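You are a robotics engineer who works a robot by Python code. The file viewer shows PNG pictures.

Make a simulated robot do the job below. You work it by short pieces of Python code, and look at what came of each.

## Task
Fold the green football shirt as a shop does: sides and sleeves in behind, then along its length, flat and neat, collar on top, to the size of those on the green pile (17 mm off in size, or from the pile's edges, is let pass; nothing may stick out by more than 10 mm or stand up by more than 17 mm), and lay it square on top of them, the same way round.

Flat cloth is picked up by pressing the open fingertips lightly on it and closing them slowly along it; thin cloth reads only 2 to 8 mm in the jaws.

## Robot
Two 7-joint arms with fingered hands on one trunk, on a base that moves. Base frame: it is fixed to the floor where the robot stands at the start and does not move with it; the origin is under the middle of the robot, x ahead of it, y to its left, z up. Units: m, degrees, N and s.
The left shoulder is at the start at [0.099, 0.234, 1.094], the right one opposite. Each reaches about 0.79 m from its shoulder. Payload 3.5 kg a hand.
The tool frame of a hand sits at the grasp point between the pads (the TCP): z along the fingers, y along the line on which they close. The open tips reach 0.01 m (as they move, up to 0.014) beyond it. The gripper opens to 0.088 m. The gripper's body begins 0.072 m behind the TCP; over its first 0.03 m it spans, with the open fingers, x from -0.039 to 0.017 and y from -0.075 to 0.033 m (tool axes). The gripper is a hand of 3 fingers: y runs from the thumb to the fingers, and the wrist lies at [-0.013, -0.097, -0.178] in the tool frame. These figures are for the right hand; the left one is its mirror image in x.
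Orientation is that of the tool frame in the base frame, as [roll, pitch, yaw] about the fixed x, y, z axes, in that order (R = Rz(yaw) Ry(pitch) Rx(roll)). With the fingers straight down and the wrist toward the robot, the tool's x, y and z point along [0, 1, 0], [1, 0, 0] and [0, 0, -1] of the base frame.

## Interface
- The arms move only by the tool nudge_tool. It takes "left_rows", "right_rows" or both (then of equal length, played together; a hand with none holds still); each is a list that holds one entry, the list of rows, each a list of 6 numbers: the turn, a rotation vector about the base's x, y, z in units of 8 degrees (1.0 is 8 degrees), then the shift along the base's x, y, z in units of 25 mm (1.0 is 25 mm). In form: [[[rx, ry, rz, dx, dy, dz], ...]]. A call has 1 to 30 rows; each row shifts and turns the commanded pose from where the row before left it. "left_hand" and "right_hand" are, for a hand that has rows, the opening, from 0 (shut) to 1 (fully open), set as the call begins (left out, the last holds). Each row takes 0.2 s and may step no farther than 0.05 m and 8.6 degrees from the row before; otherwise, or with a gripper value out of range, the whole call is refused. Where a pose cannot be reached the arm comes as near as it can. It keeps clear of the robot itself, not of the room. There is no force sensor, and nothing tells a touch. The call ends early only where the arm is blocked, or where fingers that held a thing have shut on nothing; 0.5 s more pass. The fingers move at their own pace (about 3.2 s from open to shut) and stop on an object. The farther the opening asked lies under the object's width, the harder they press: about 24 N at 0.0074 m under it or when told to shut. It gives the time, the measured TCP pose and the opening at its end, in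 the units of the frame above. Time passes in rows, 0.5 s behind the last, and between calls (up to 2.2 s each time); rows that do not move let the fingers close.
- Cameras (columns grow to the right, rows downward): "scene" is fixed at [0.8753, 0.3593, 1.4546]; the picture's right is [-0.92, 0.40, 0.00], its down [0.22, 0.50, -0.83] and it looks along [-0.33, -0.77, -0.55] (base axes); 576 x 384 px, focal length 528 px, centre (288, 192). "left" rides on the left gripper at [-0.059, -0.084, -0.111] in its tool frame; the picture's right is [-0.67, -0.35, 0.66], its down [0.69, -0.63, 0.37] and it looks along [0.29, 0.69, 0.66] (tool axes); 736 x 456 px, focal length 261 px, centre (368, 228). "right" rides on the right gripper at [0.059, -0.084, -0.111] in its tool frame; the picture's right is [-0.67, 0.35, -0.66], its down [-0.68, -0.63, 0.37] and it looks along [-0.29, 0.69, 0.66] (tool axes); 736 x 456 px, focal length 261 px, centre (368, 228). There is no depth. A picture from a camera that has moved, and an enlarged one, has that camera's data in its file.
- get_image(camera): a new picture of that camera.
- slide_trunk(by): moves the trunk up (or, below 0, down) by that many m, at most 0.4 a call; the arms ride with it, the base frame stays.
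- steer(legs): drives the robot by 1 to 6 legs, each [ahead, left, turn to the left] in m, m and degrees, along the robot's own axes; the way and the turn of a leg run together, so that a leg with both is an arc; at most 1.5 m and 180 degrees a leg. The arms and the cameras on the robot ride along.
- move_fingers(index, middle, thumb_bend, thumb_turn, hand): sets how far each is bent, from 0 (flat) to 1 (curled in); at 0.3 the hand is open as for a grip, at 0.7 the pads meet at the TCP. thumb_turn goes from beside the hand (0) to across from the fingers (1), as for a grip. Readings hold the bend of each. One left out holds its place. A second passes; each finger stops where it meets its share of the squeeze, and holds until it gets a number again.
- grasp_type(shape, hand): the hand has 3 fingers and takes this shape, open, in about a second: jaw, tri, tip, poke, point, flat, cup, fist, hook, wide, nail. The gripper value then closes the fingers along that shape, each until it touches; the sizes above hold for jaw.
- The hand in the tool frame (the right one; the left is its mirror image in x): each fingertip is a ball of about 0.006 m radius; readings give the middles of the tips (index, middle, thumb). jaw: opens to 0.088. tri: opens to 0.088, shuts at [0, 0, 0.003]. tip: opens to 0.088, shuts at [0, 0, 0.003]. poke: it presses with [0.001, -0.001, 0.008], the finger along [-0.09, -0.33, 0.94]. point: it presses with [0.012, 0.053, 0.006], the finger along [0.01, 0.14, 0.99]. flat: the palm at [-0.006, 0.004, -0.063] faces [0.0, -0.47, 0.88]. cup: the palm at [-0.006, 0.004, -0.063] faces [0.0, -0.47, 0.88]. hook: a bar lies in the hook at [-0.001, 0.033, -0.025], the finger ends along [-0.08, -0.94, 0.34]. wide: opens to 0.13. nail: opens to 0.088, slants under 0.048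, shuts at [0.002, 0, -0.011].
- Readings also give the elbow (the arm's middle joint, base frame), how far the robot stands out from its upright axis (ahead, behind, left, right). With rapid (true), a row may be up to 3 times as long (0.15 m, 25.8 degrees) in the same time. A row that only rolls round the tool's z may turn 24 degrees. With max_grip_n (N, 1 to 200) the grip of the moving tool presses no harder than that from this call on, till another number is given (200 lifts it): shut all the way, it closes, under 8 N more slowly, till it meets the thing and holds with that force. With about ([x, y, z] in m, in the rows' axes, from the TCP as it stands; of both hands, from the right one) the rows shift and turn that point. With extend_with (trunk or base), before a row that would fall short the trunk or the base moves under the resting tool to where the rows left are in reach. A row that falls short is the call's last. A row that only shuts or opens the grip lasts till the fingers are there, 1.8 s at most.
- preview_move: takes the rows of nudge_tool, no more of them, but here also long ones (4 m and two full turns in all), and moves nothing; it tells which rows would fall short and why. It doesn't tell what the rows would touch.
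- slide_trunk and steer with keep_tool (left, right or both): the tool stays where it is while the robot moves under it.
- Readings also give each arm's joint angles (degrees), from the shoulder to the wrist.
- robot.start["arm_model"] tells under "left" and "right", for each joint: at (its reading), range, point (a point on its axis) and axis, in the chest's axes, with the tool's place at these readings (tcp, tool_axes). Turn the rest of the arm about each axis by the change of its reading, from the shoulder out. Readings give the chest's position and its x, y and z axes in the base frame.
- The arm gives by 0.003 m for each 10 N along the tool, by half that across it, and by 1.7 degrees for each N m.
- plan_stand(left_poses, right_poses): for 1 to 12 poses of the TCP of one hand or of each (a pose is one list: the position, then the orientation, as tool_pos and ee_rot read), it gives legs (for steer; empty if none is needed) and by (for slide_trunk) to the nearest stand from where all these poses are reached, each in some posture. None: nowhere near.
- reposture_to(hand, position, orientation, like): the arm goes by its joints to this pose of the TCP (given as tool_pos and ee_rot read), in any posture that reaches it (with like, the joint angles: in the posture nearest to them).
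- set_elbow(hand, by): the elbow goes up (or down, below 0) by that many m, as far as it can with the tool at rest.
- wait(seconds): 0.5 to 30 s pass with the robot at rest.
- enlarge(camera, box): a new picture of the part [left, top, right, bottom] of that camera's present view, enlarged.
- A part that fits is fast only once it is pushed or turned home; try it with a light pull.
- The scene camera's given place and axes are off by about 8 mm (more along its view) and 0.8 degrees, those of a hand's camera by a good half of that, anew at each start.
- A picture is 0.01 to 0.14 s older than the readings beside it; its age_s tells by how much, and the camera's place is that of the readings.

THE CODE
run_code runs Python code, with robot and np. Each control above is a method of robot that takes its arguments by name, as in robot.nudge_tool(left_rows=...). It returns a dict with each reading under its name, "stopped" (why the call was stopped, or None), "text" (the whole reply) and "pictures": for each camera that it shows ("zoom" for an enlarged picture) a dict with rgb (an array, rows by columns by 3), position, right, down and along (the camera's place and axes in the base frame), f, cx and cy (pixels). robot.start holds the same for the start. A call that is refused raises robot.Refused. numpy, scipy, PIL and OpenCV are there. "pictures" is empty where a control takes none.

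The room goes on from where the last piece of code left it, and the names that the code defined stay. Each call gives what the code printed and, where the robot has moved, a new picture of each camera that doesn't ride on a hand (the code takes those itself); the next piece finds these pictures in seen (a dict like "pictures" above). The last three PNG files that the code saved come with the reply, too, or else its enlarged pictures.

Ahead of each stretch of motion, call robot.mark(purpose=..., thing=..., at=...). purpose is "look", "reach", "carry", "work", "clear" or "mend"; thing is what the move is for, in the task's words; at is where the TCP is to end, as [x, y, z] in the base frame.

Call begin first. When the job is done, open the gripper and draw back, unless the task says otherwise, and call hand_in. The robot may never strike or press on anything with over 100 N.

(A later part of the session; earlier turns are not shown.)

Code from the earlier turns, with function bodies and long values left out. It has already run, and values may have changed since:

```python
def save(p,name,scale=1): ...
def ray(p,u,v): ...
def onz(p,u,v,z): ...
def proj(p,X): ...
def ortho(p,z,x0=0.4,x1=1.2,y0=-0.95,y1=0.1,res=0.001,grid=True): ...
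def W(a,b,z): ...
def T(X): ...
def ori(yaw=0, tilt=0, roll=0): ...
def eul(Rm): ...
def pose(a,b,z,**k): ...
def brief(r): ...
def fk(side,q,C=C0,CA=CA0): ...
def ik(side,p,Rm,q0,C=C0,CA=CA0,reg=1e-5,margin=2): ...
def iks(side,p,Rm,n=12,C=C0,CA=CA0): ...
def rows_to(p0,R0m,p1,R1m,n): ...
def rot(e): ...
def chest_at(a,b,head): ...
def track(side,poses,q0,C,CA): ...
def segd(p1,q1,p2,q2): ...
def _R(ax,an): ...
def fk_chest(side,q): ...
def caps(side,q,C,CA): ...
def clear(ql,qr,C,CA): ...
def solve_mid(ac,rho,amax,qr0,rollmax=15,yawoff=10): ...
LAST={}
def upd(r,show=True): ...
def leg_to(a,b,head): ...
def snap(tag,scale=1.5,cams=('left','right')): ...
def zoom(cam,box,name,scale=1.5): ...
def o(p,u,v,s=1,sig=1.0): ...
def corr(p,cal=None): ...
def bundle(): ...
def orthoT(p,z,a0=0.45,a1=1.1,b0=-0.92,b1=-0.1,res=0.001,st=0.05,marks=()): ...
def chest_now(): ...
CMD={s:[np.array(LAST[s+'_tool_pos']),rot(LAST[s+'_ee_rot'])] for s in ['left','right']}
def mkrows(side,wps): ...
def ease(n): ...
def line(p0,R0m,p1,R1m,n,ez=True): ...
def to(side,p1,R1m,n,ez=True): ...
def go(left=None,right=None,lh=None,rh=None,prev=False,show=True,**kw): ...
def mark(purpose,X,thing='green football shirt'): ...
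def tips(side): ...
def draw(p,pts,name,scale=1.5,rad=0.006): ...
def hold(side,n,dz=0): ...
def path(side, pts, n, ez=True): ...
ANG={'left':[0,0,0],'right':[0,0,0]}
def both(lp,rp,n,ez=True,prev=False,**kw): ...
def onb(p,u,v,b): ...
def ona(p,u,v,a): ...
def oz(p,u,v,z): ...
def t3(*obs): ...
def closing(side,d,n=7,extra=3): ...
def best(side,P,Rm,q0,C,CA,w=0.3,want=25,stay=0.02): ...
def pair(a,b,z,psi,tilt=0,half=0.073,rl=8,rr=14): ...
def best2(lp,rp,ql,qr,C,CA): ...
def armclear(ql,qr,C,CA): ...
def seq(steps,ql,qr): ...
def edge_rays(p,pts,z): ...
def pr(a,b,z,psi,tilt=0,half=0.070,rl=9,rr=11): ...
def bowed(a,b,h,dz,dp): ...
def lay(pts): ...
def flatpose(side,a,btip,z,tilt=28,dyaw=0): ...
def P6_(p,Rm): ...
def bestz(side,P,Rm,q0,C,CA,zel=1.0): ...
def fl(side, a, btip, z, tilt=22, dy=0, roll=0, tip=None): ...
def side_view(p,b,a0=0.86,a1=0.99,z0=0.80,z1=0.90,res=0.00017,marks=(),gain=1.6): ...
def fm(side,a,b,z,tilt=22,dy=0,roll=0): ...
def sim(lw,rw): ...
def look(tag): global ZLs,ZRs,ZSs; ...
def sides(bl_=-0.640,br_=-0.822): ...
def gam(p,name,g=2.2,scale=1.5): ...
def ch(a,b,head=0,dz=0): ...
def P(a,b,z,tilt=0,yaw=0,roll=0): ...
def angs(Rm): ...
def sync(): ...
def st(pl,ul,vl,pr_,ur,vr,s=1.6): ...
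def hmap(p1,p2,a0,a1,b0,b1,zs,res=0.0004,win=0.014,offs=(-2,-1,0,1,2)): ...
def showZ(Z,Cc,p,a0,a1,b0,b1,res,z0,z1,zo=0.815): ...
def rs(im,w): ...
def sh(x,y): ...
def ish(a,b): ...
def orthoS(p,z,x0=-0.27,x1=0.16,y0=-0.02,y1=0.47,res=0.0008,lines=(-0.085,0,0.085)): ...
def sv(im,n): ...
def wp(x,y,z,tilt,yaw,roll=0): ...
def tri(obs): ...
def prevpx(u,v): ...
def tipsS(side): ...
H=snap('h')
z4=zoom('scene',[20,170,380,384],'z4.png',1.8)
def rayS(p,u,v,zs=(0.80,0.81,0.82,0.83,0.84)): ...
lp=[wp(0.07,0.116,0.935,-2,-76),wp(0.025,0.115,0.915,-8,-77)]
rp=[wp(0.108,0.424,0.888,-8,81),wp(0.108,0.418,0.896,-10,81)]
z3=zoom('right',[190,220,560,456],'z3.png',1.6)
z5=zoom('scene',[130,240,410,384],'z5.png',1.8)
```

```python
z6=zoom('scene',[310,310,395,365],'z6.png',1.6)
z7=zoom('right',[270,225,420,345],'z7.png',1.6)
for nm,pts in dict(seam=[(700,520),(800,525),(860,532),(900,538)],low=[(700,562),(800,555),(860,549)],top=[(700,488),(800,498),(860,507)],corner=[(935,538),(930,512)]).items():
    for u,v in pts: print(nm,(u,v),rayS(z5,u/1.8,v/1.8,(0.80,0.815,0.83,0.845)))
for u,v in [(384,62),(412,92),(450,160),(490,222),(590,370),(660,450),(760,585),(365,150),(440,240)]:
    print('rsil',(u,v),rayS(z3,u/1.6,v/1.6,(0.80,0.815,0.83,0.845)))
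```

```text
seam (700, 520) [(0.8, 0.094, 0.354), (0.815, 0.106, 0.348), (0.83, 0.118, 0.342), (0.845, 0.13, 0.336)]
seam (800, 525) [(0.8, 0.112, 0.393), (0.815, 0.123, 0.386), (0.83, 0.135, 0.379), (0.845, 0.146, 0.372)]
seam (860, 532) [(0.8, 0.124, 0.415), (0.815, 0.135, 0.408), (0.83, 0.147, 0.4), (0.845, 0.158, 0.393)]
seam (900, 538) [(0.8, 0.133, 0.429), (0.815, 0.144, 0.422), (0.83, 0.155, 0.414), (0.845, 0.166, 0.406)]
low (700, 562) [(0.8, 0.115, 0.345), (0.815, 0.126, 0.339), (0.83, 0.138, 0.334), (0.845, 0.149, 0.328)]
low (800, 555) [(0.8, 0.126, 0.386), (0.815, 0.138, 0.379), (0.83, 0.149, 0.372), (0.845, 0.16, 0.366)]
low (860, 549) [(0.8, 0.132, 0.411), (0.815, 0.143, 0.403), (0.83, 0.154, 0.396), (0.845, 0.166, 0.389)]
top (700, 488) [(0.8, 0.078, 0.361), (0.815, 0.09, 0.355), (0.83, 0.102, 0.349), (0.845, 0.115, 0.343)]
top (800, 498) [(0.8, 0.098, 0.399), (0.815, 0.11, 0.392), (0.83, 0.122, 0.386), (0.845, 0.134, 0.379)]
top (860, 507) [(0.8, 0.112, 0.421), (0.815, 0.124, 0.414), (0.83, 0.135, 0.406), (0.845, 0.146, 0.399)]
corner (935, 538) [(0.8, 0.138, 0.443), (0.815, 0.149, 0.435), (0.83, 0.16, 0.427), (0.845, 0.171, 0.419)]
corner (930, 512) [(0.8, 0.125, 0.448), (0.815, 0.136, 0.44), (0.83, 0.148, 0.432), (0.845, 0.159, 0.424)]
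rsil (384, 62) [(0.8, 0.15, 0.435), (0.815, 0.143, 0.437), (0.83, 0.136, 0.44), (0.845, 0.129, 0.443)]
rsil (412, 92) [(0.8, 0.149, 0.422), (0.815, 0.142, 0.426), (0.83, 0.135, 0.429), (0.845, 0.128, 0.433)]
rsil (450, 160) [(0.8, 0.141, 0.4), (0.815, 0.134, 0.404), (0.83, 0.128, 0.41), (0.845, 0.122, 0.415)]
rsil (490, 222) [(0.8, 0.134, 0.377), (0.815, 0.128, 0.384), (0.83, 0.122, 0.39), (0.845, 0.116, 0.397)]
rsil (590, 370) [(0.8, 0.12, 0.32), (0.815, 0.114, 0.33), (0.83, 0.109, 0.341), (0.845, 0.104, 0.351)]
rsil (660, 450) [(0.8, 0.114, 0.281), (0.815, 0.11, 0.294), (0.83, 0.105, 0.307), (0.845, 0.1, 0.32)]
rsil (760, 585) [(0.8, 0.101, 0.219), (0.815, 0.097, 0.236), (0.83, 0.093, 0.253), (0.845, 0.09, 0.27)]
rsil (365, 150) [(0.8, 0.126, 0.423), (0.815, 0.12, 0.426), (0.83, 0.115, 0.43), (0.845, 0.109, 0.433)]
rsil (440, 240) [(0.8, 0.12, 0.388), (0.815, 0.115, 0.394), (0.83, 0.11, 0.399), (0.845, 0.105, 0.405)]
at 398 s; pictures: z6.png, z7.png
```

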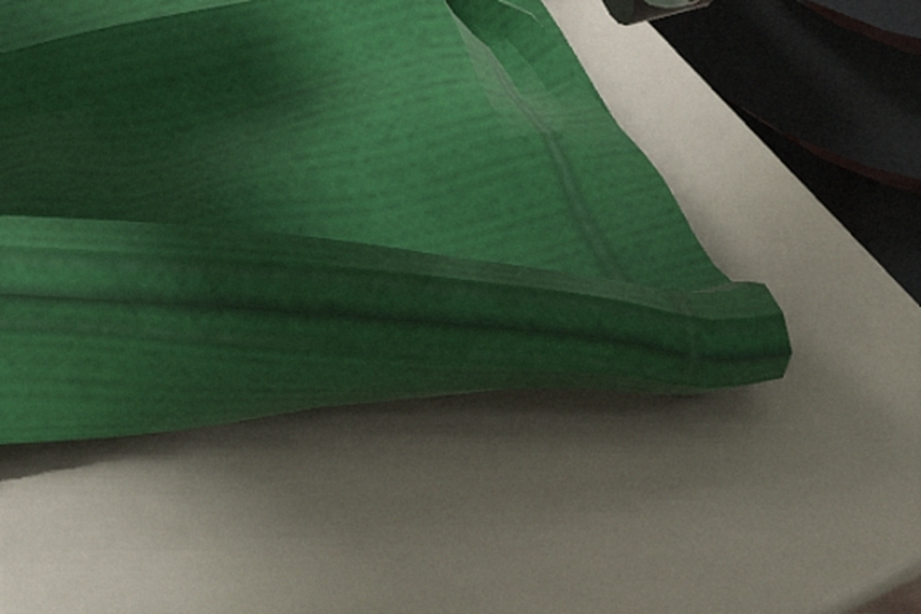

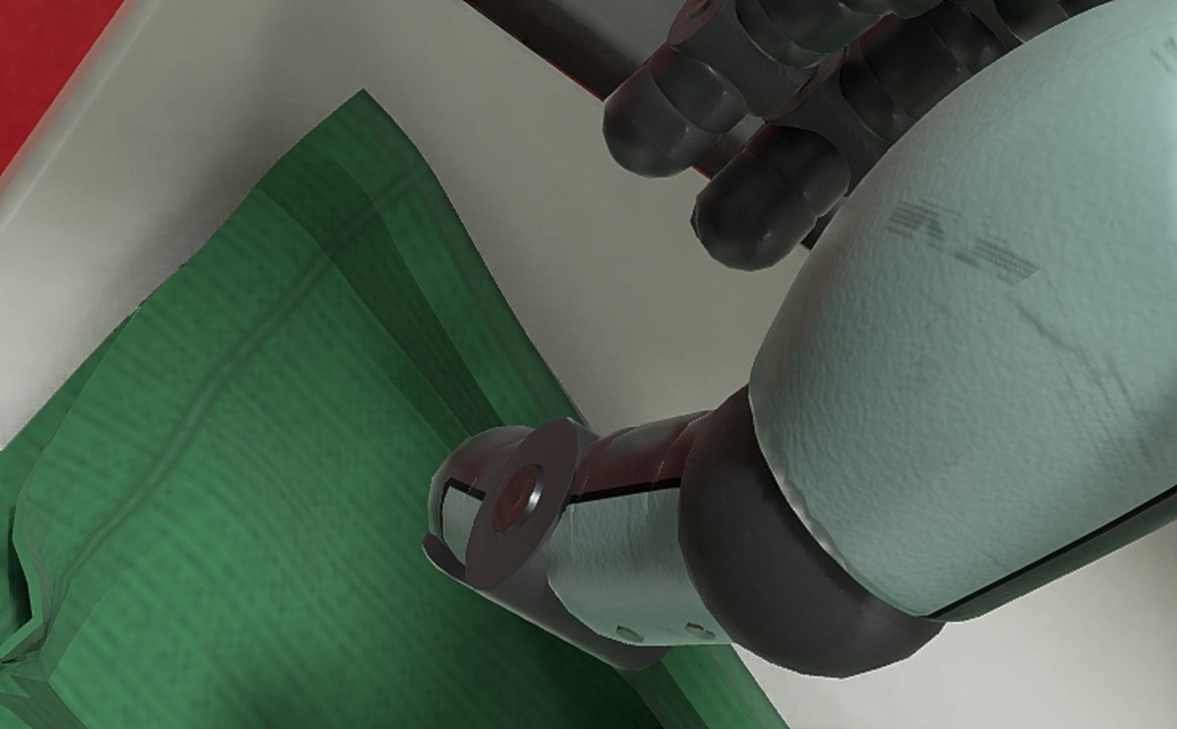

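```python
rp=[wp(0.120,0.414,0.862,-10,74),wp(0.126,0.411,0.835,-10,70),wp(0.126,0.411,0.8155,-10,70)]
robot.mark(purpose='reach',thing='green football shirt',at=[float(v) for v in W(*rp[-1][:3])])
r=both(None,rp,9,show=False)
print(tipsS('right'))
z6=zoom('scene',[310,300,410,365],'z6.png',1.6)
z7=zoom('right',[250,215,450,355],'z7.png',1.6)
```

```text
[[0.1482, 0.4131, 0.807], [0.1445, 0.3984, 0.8089], [0.1051, 0.4157, 0.8155]]
at 400 s; pictures: scene, z6.png, z7.png
```

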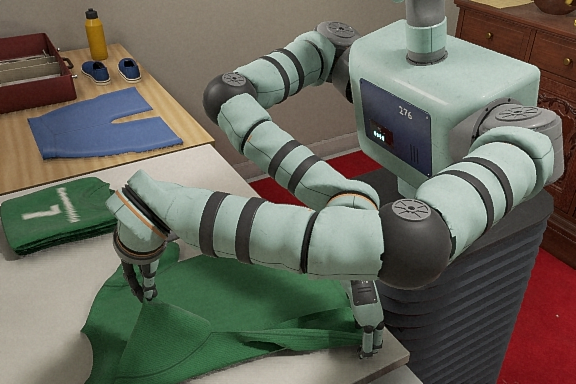

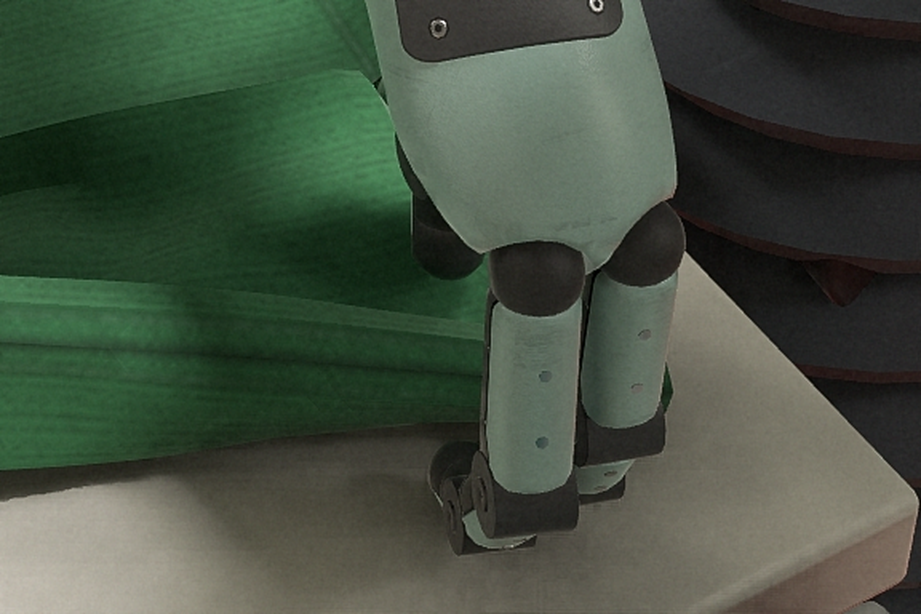

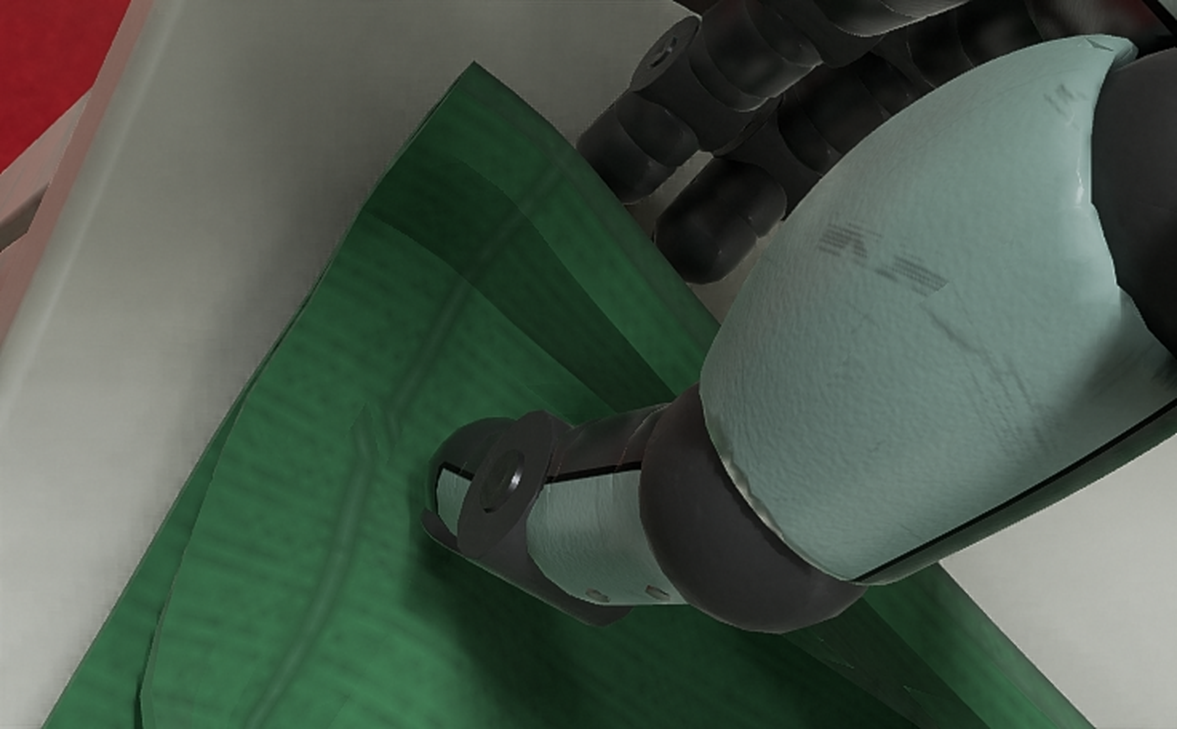

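```python
rp=[wp(0.125,0.411,0.8165,-15,70),wp(0.124,0.411,0.8150,-15,70),wp(0.123,0.411,0.8135,-15,70),wp(0.123,0.411,0.8135,-15,70),wp(0.123,0.411,0.8135,-15,70)]
robot.mark(purpose='reach',thing='green football shirt',at=[float(v) for v in W(*rp[-1][:3])])
r=both(None,rp,10,ez=False,rh=0,show=False)
lp=[wp(0.06,0.116,0.935,-3,-76),wp(0.092,0.117,0.946,1,-75)]
rp=[wp(0.112,0.414,0.840,-10,76),wp(0.092,0.416,0.868,-3,81)]
robot.mark(purpose='work',thing='green football shirt',at=[float(v) for v in W(*rp[-1][:3])])
r=both(lp,rp,8,show=False)
z3=zoom('right',[190,220,560,456],'z3.png',1.6)
z5=zoom('scene',[70,220,410,384],'z5.png',1.8)
x=snap('h',cams=('left',))
```

```text
at 405 s; pictures: scene, z3.png, z5.png, left_h.png
```

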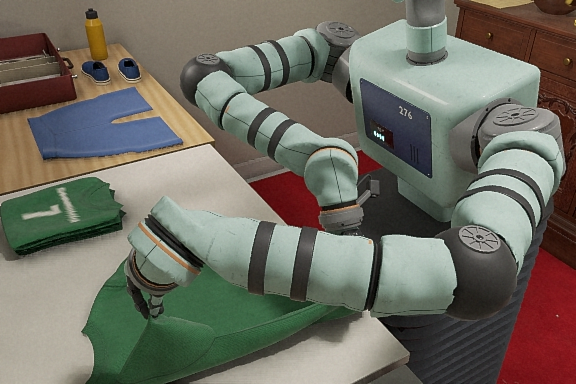

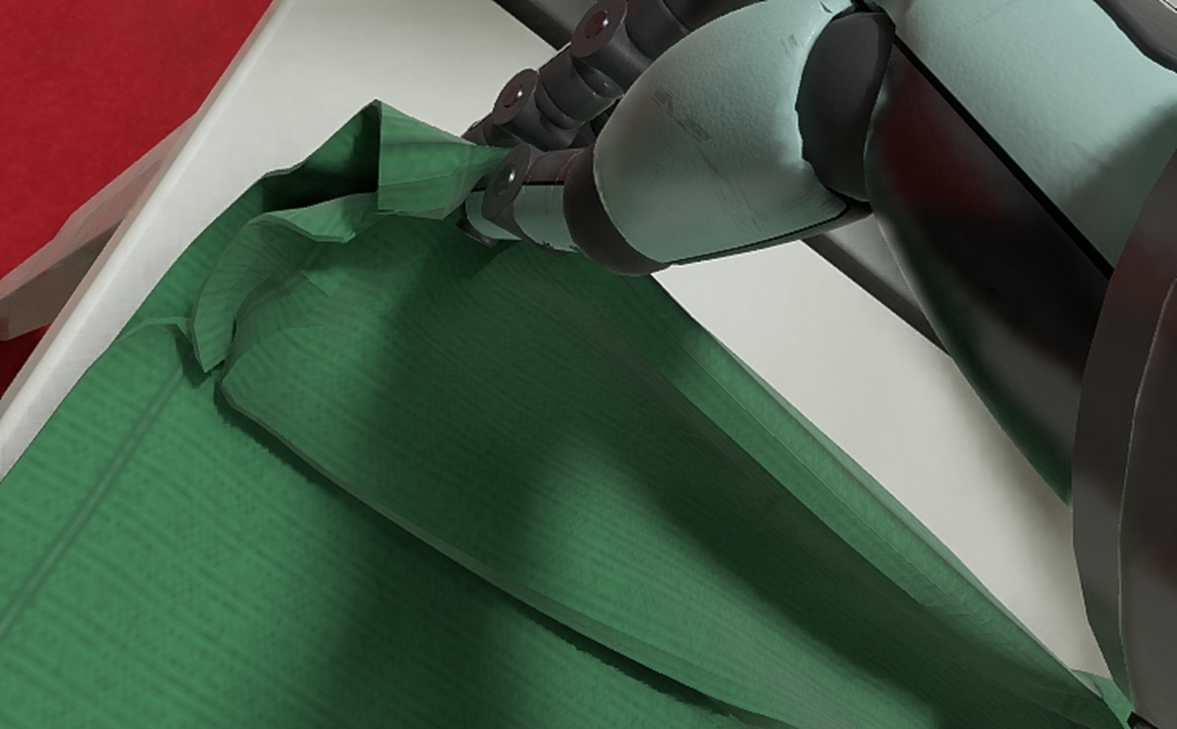

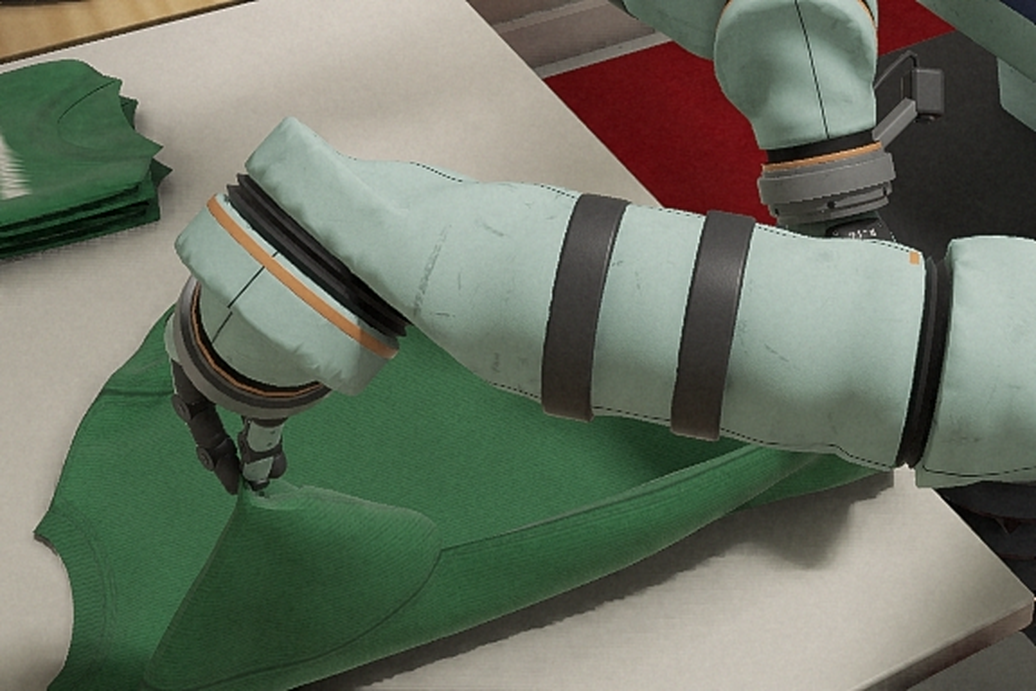

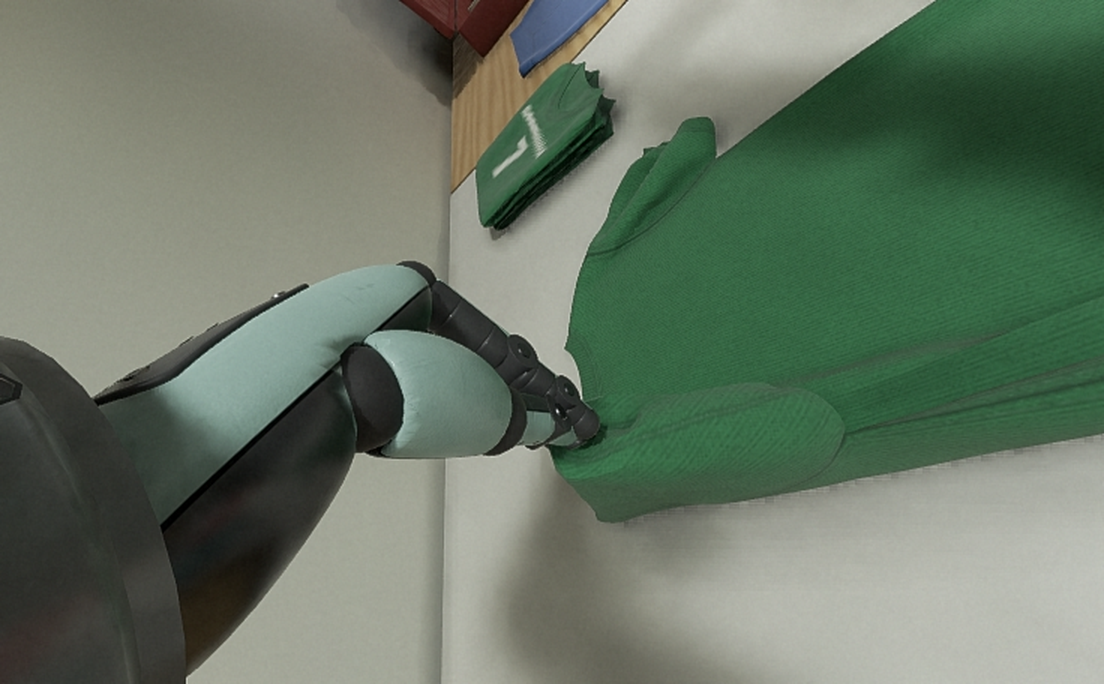

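```python
for u,v in [(893,472),(893,484),(800,493),(750,507),(600,572),(400,648),(440,548),(600,505),(760,447)]:
    print((u,v),rayS(z5,u/1.8,v/1.8,(0.80,0.815,0.83,0.86)))
for u,v in [(0,478),(130,325),(190,245),(262,178),(300,168),(376,100),(200,372),(220,400),(500,585),(700,692)]:
    print('r',(u,v),rayS(z3,u/1.6,v/1.6,(0.80,0.815,0.83,0.86)))
print(tipsS('right'))
```

```text
(893, 472) [(0.8, 0.07, 0.445), (0.815, 0.082, 0.437), (0.83, 0.095, 0.429), (0.86, 0.12, 0.413)]
(893, 484) [(0.8, 0.078, 0.44), (0.815, 0.09, 0.433), (0.83, 0.102, 0.425), (0.86, 0.127, 0.409)]
(800, 493) [(0.8, 0.066, 0.39), (0.815, 0.078, 0.384), (0.83, 0.091, 0.377), (0.86, 0.116, 0.364)]
(750, 507) [(0.8, 0.065, 0.361), (0.815, 0.078, 0.355), (0.83, 0.09, 0.349), (0.86, 0.116, 0.337)]
(600, 572) [(0.8, 0.079, 0.272), (0.815, 0.091, 0.268), (0.83, 0.103, 0.264), (0.86, 0.128, 0.256)]
(400, 648) [(0.8, 0.089, 0.166), (0.815, 0.101, 0.165), (0.83, 0.113, 0.163), (0.86, 0.137, 0.16)]
(440, 548) [(0.8, 0.034, 0.2), (0.815, 0.048, 0.198), (0.83, 0.061, 0.195), (0.86, 0.088, 0.191)]
(600, 505) [(0.8, 0.036, 0.287), (0.815, 0.049, 0.283), (0.83, 0.062, 0.278), (0.86, 0.089, 0.27)]
(760, 447) [(0.8, 0.027, 0.384), (0.815, 0.04, 0.378), (0.83, 0.054, 0.371), (0.86, 0.081, 0.358)]
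r (0, 478) [(0.8, 0.016, 0.444), (0.815, 0.016, 0.446), (0.83, 0.016, 0.449), (0.86, 0.015, 0.453)]
r (130, 325) [(0.8, 0.047, 0.444), (0.815, 0.044, 0.446), (0.83, 0.041, 0.448), (0.86, 0.036, 0.453)]
r (190, 245) [(0.8, 0.065, 0.445), (0.815, 0.061, 0.447), (0.83, 0.057, 0.449), (0.86, 0.048, 0.454)]
r (262, 178) [(0.8, 0.086, 0.442), (0.815, 0.08, 0.444), (0.83, 0.074, 0.447), (0.86, 0.063, 0.452)]
r (300, 168) [(0.8, 0.094, 0.436), (0.815, 0.087, 0.439), (0.83, 0.081, 0.442), (0.86, 0.068, 0.448)]
r (376, 100) [(0.8, 0.121, 0.432), (0.815, 0.112, 0.435), (0.83, 0.104, 0.438), (0.86, 0.086, 0.445)]
r (200, 372) [(0.8, 0.047, 0.427), (0.815, 0.044, 0.43), (0.83, 0.041, 0.434), (0.86, 0.036, 0.441)]
r (220, 400) [(0.8, 0.045, 0.42), (0.815, 0.042, 0.424), (0.83, 0.04, 0.428), (0.86, 0.035, 0.436)]
r (500, 585) [(0.8, 0.047, 0.337), (0.815, 0.044, 0.348), (0.83, 0.041, 0.359), (0.86, 0.036, 0.38)]
r (700, 692) [(0.8, 0.053, 0.264), (0.815, 0.05, 0.281), (0.83, 0.046, 0.297), (0.86, 0.04, 0.331)]
[[0.0933, 0.4216, 0.8656], [0.0926, 0.4061, 0.8632], [0.0851, 0.4147, 0.8653]]
at 405 s; pictures: none, as the robot has not moved
```

```python
lp=[wp(0.05,0.119,0.921,-5,-76),wp(-0.003,0.121,0.880,-12,-77),wp(-0.050,0.122,0.830,-18,-79)]
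rp=[wp(0.073,0.415,0.860,10,81),wp(0.054,0.414,0.849,24,81),wp(0.040,0.413,0.836,38,81)]
robot.mark(purpose='work',thing='green football shirt',at=[float(v) for v in W(*lp[-1][:3])])
r=both(lp,rp,13,show=False)
z3=zoom('right',[190,220,560,456],'z3.png',1.6)
z5=zoom('scene',[60,200,400,384],'z5.png',1.8)
sv(orthoS(z5,0.806),'o1.png')
```

```text
at 409 s; pictures: scene, z3.png, z5.png, o1.png
```

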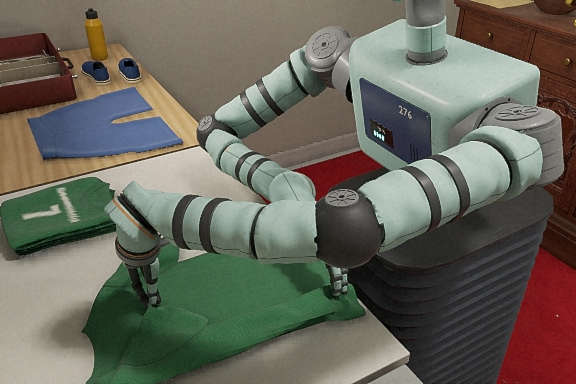

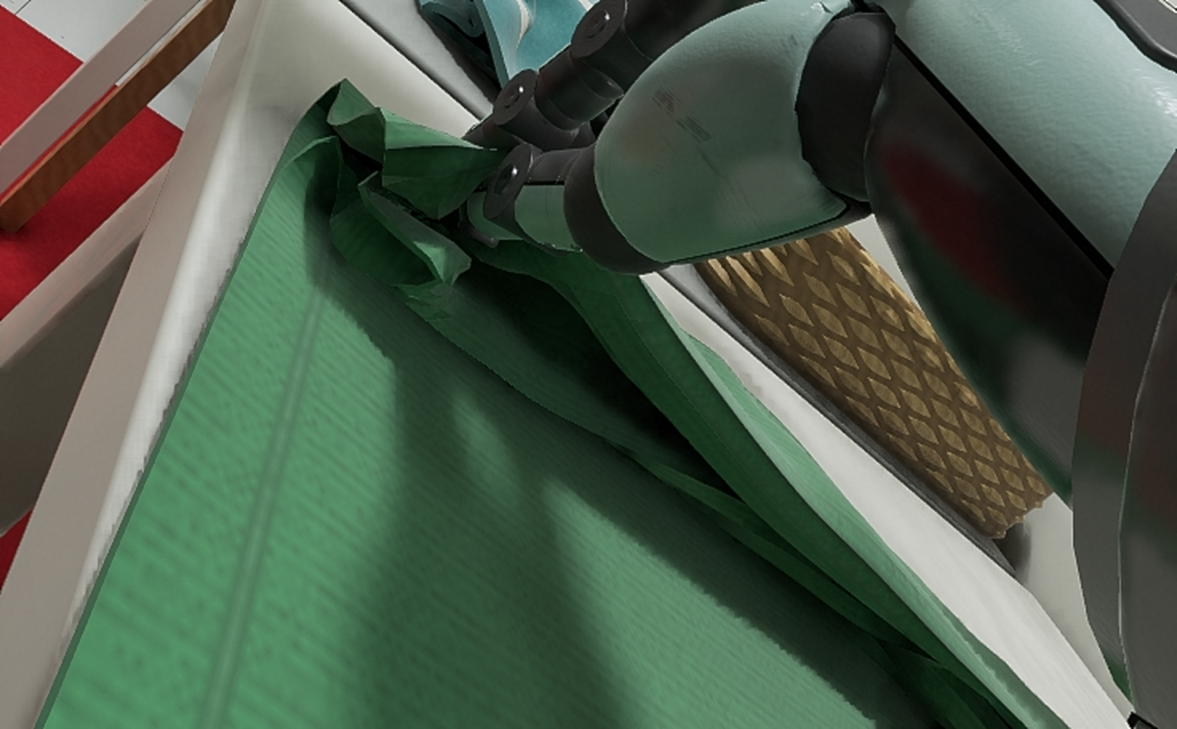

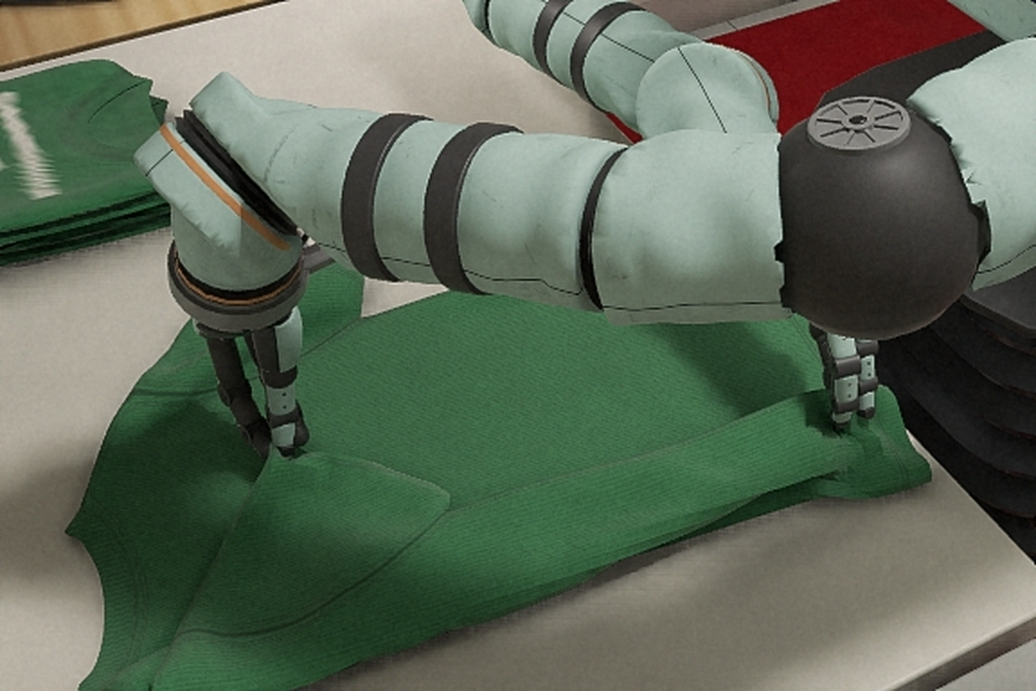

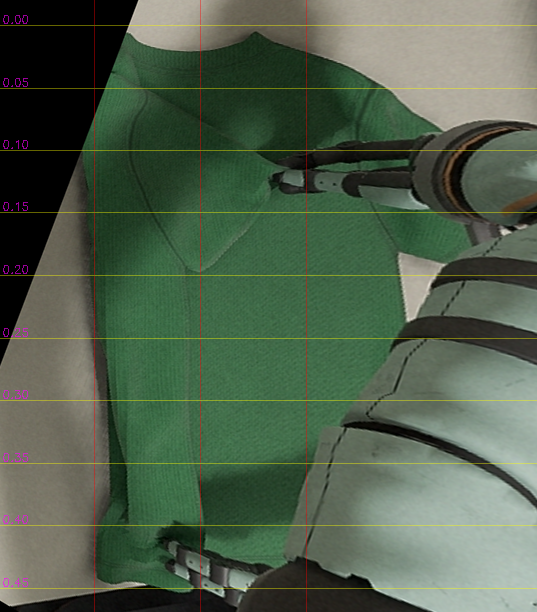

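```python
lp=[wp(-0.056,0.122,0.827,-26,-79),wp(-0.061,0.122,0.825,-34,-79)]
rp=[wp(0.033,0.413,0.832,39,81),wp(0.027,0.413,0.829,40,81)]
lp2=[wp(-0.066,0.122,0.828,-34,-79),wp(-0.075,0.122,0.835,-34,-79),wp(-0.085,0.122,0.848,-30,-79),wp(-0.092,0.122,0.885,-22,-79)]
rp2=[wp(0.022,0.413,0.832,40,81),wp(0.013,0.413,0.839,39,81),wp(0.003,0.413,0.851,35,81),wp(-0.005,0.41,0.885,22,81)]
r=both(lp+lp2,rp+rp2,16,prev=True)
robot.mark(purpose='work',thing='green football shirt',at=[float(v) for v in W(*lp[-1][:3])])
r=both(lp,rp,4,show=False)
robot.mark(purpose='clear',thing='green football shirt',at=[float(v) for v in W(*lp2[-1][:3])])
r=both(lp2,rp2,12,lh=0.38,rh=0.38,show=False)
H=snap('h')
z5=zoom('scene',[60,200,400,384],'z5.png',1.8)
```

```text
every row is in reach
left fingertips at the last pose, as now bent (base frame): [[0.814, -0.342, 0.884], [0.83, -0.342, 0.879], [0.822, -0.342, 0.883]]
right fingertips at the last pose, as now bent (base frame): [[0.529, -0.242, 0.882], [0.544, -0.243, 0.882], [0.536, -0.249, 0.88]]
at 413 s; pictures: scene, left_h.png, right_h.png, z5.png
```

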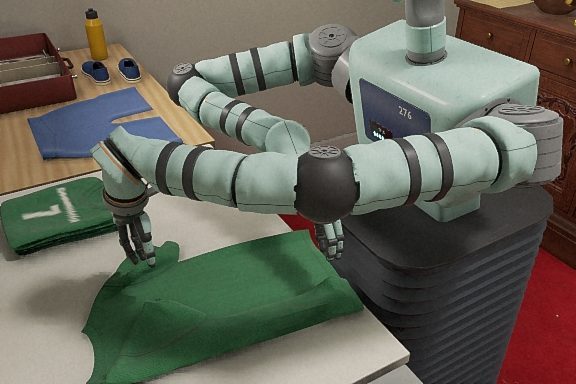

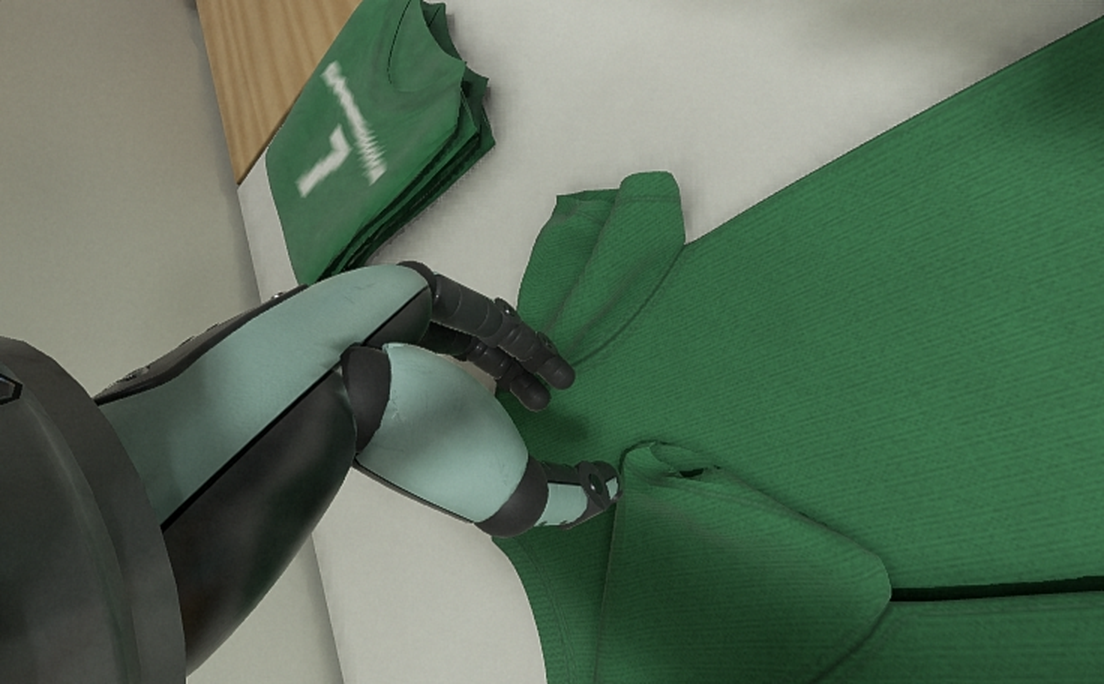

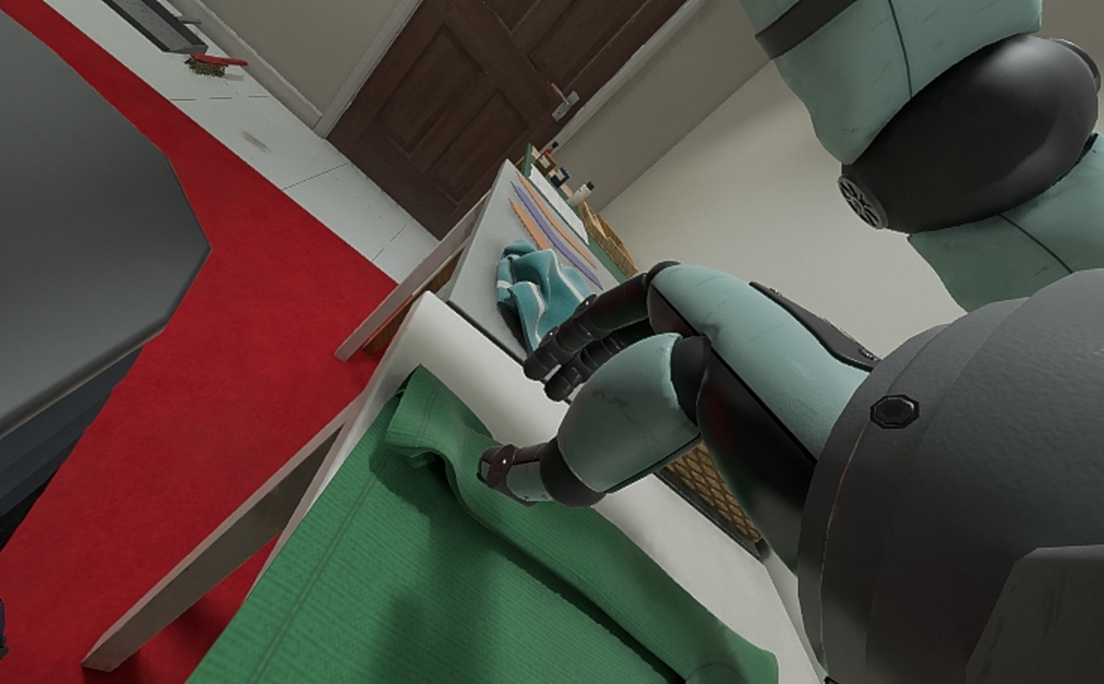

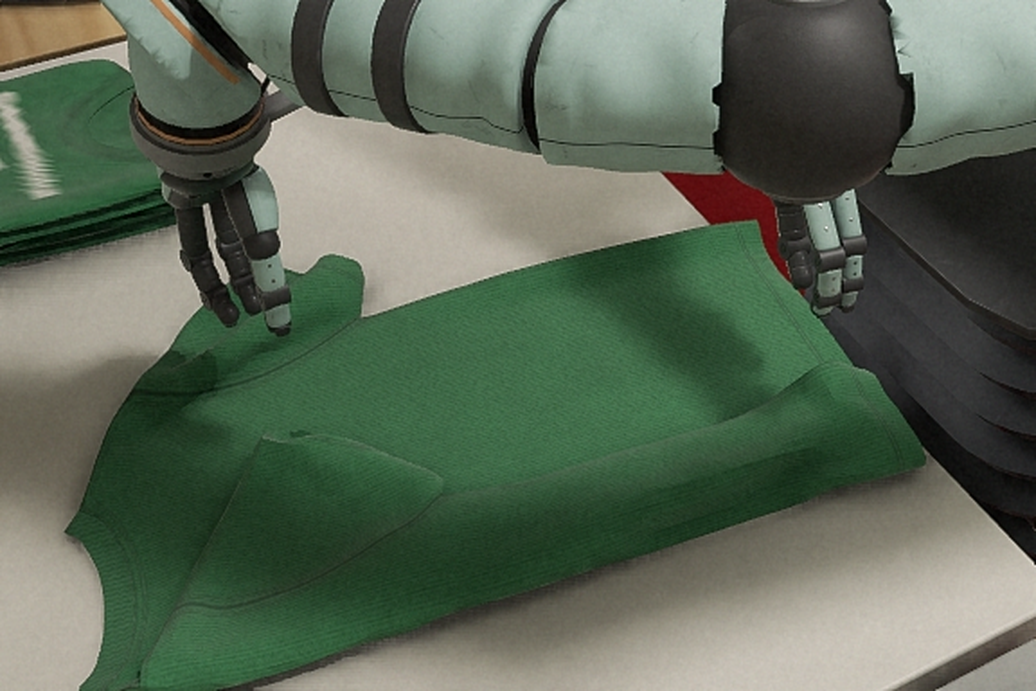

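```python
sv(orthoS(z5,0.805,x0=-0.27,x1=0.14),'o1.png')
zl=zoom('left',[300,70,520,290],'zl.png',1.6)
zs=zoom('scene',[90,225,200,300],'zs.png',1.6)
```

```text
at 413 s; pictures: o1.png, zl.png, zs.png
```

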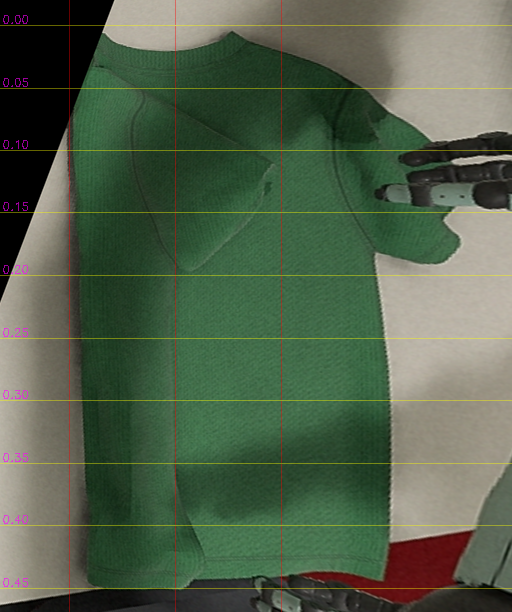

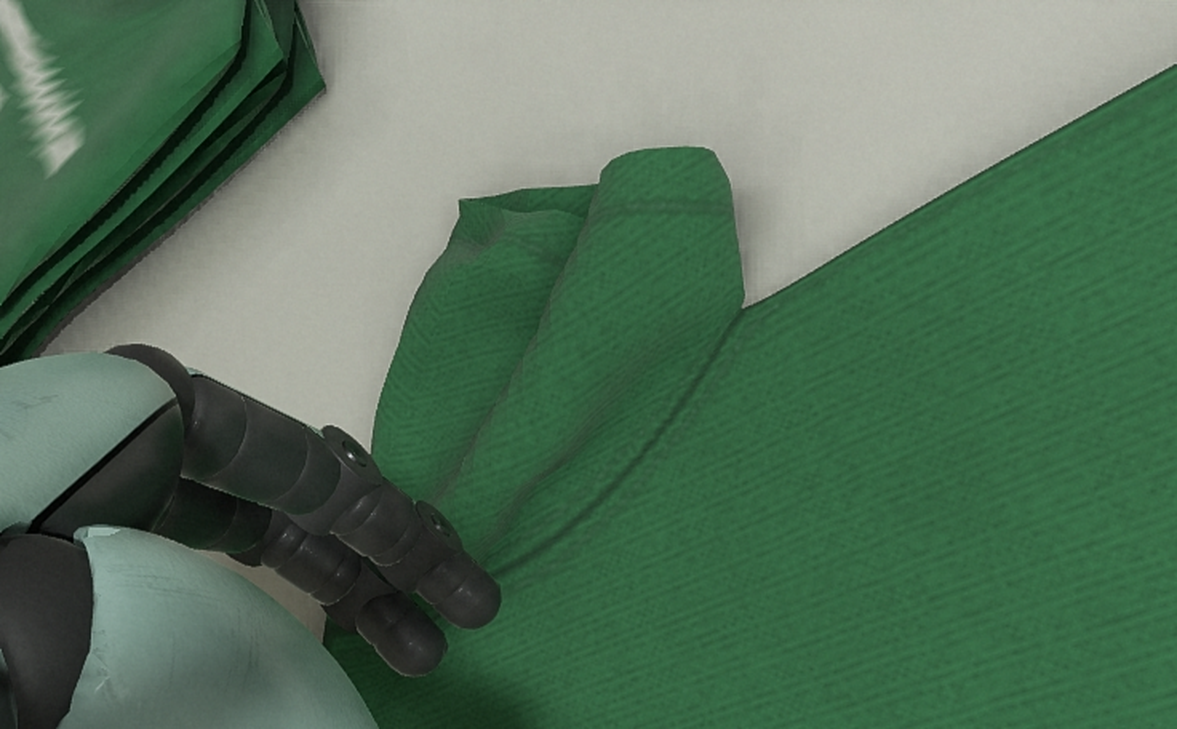

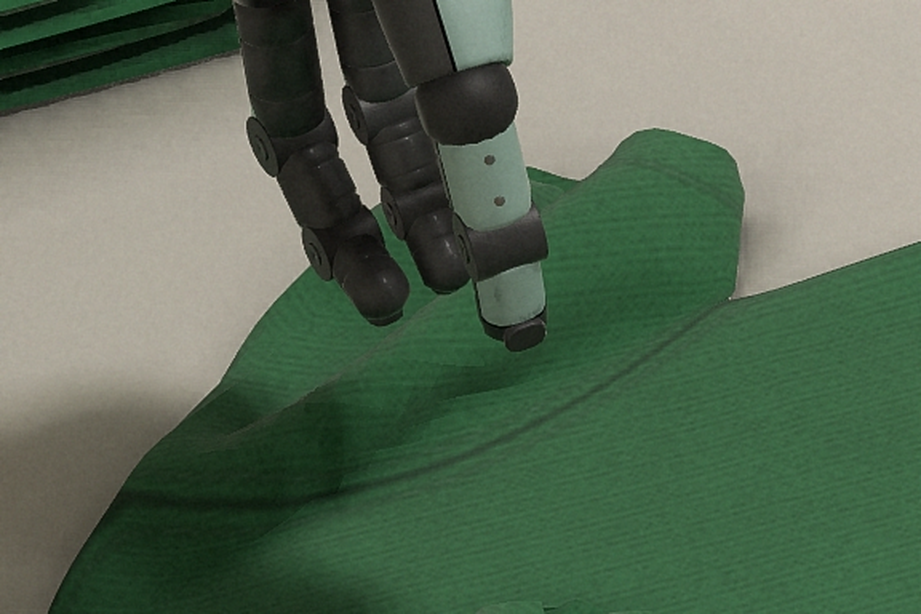

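```python
def S3(p1,u1,v1,s1,p2,u2,v2,s2):
    X,res=t3((p1,u1/s1,v1/s1),(p2,u2/s2,v2/s2)); return np.round([*ish(X[0],X[1]),X[2]],4).tolist(),np.round(res,1).tolist()
print('topcorner',S3(zl,461,200,1.6,z4,352,290,1.8))
print('armpit',S3(zl,744,308,1.6,zs,732,298,1.6))
print('ridge cuff1',S3(zl,612,160,1.6,zs,640,133,1.6))
print('ridge cuff2',S3(zl,712,150,1.6,zs,730,152,1.6))
print('ridge cuff3',S3(zl,730,185,1.6,zs,745,193,1.6))
for u,v in [(461,200),(460,220),(428,272),(400,340),(372,440),(500,208),(585,215),(598,185),(525,189)]:
    print((u,v),rayS(zl,u/1.6,v/1.6,(0.803,0.812)))
sv(orthoS(zl,0.805,x0=-0.28,x1=-0.10,y0=0.03,y1=0.22,res=0.0003,lines=(-0.25,-0.2,-0.15)),'o1.png')
print(np.round(CMD['left'][0],3),ANG)
```

```text
topcorner ([-0.2309, 0.1257, 0.8075], [[0.8, 0.1], [-0.3, -0.1]])
armpit ([-0.1641, 0.1805, 0.8024], [[2.6, -0.8], [-2.7, 0.1]])
ridge cuff1 ([-0.2044, 0.1692, 0.8236], [[3.2, -0.5], [-3.3, -0.6]])
ridge cuff2 ([-0.1962, 0.1887, 0.8183], [[0.9, -0.3], [-0.9, 0.0]])
ridge cuff3 ([-0.1903, 0.1896, 0.8104], [[2.5, -0.9], [-2.6, 0.1]])
(461, 200) [(0.803, -0.234, 0.124), (0.812, -0.228, 0.127)]
(460, 220) [(0.803, -0.229, 0.122), (0.812, -0.223, 0.124)]
(428, 272) [(0.803, -0.22, 0.107), (0.812, -0.214, 0.11)]
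(400, 340) [(0.803, -0.206, 0.092), (0.812, -0.2, 0.096)]
(372, 440) [(0.803, -0.182, 0.072), (0.812, -0.178, 0.077)]
(500, 208) [(0.803, -0.225, 0.134), (0.812, -0.219, 0.136)]
(585, 215) [(0.803, -0.209, 0.154), (0.812, -0.203, 0.156)]
(598, 185) [(0.803, -0.214, 0.16), (0.812, -0.209, 0.162)]
(525, 189) [(0.803, -0.226, 0.142), (0.812, -0.22, 0.144)]
[ 0.819 -0.343  0.885] {'left': [np.float64(-22.0), np.float64(-79.0), np.float64(0.0)], 'right': [np.float64(22.0), np.float64(81.0), np.float64(0.0)]}
at 413 s; pictures: o1.png
```

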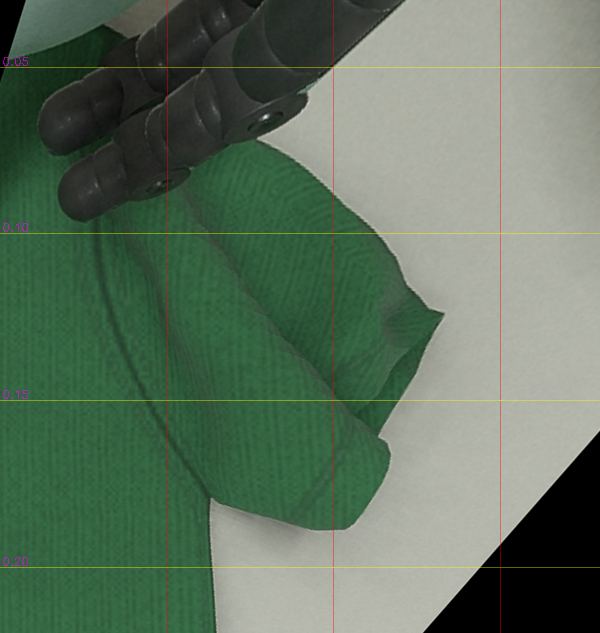

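```python
def pose6(w):
    a,b,z_,tilt,yaw,roll=w
    return [*map(float,W(a,b,z_)),*map(float,eul(ori(yaw,tilt,roll)))]
Rk=[wp(-0.218,0.122,0.8115,0,66),wp(-0.09,0.115,0.96,0,62),wp(0.052,0.122,0.825,-30,61),wp(0.08,0.122,0.86,-25,61)]
Lk=[wp(-0.145,0.40,0.815,-25,-92),wp(-0.095,0.405,0.868,0,-99),wp(-0.035,0.403,0.828,40,-99),wp(0.0,0.40,0.88,22,-99)]
print(np.round(Rk,3),np.round(Lk,3))
print(robot.plan_stand(left_poses=[pose6(w) for w in Lk],right_poses=[pose6(w) for w in Rk])['text'])
print(LAST['stands out'],LAST['left_joint angles'],LAST['right_joint angles'],robot.start['arm_model']['left']['range'])
import dis
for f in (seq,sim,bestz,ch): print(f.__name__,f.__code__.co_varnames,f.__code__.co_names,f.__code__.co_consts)
```

```text
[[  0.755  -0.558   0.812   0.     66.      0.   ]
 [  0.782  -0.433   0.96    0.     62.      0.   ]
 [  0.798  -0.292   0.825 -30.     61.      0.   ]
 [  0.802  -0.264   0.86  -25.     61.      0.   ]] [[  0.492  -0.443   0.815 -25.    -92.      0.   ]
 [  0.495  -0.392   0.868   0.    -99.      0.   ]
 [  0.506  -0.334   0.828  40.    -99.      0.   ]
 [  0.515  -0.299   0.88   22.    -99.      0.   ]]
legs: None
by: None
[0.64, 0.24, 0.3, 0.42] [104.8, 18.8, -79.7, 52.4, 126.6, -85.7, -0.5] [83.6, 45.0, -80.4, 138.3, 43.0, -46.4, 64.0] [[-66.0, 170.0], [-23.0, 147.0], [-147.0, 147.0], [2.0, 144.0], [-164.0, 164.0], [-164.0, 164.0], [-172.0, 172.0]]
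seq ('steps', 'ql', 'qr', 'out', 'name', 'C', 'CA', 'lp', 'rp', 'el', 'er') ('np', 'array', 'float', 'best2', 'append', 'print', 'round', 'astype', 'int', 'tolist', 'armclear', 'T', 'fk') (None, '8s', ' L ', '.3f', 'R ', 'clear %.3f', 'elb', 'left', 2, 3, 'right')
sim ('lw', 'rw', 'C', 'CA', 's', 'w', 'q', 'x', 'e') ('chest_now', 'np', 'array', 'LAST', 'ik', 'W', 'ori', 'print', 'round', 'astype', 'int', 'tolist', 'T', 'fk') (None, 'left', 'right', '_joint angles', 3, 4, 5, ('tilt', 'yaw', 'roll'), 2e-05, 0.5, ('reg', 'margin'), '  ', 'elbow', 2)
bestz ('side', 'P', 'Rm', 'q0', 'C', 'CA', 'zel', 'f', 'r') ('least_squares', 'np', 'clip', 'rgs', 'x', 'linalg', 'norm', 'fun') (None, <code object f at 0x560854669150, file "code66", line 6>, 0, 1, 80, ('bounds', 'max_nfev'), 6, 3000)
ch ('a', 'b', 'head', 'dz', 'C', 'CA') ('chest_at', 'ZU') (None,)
at 413 s; pictures: scene
```

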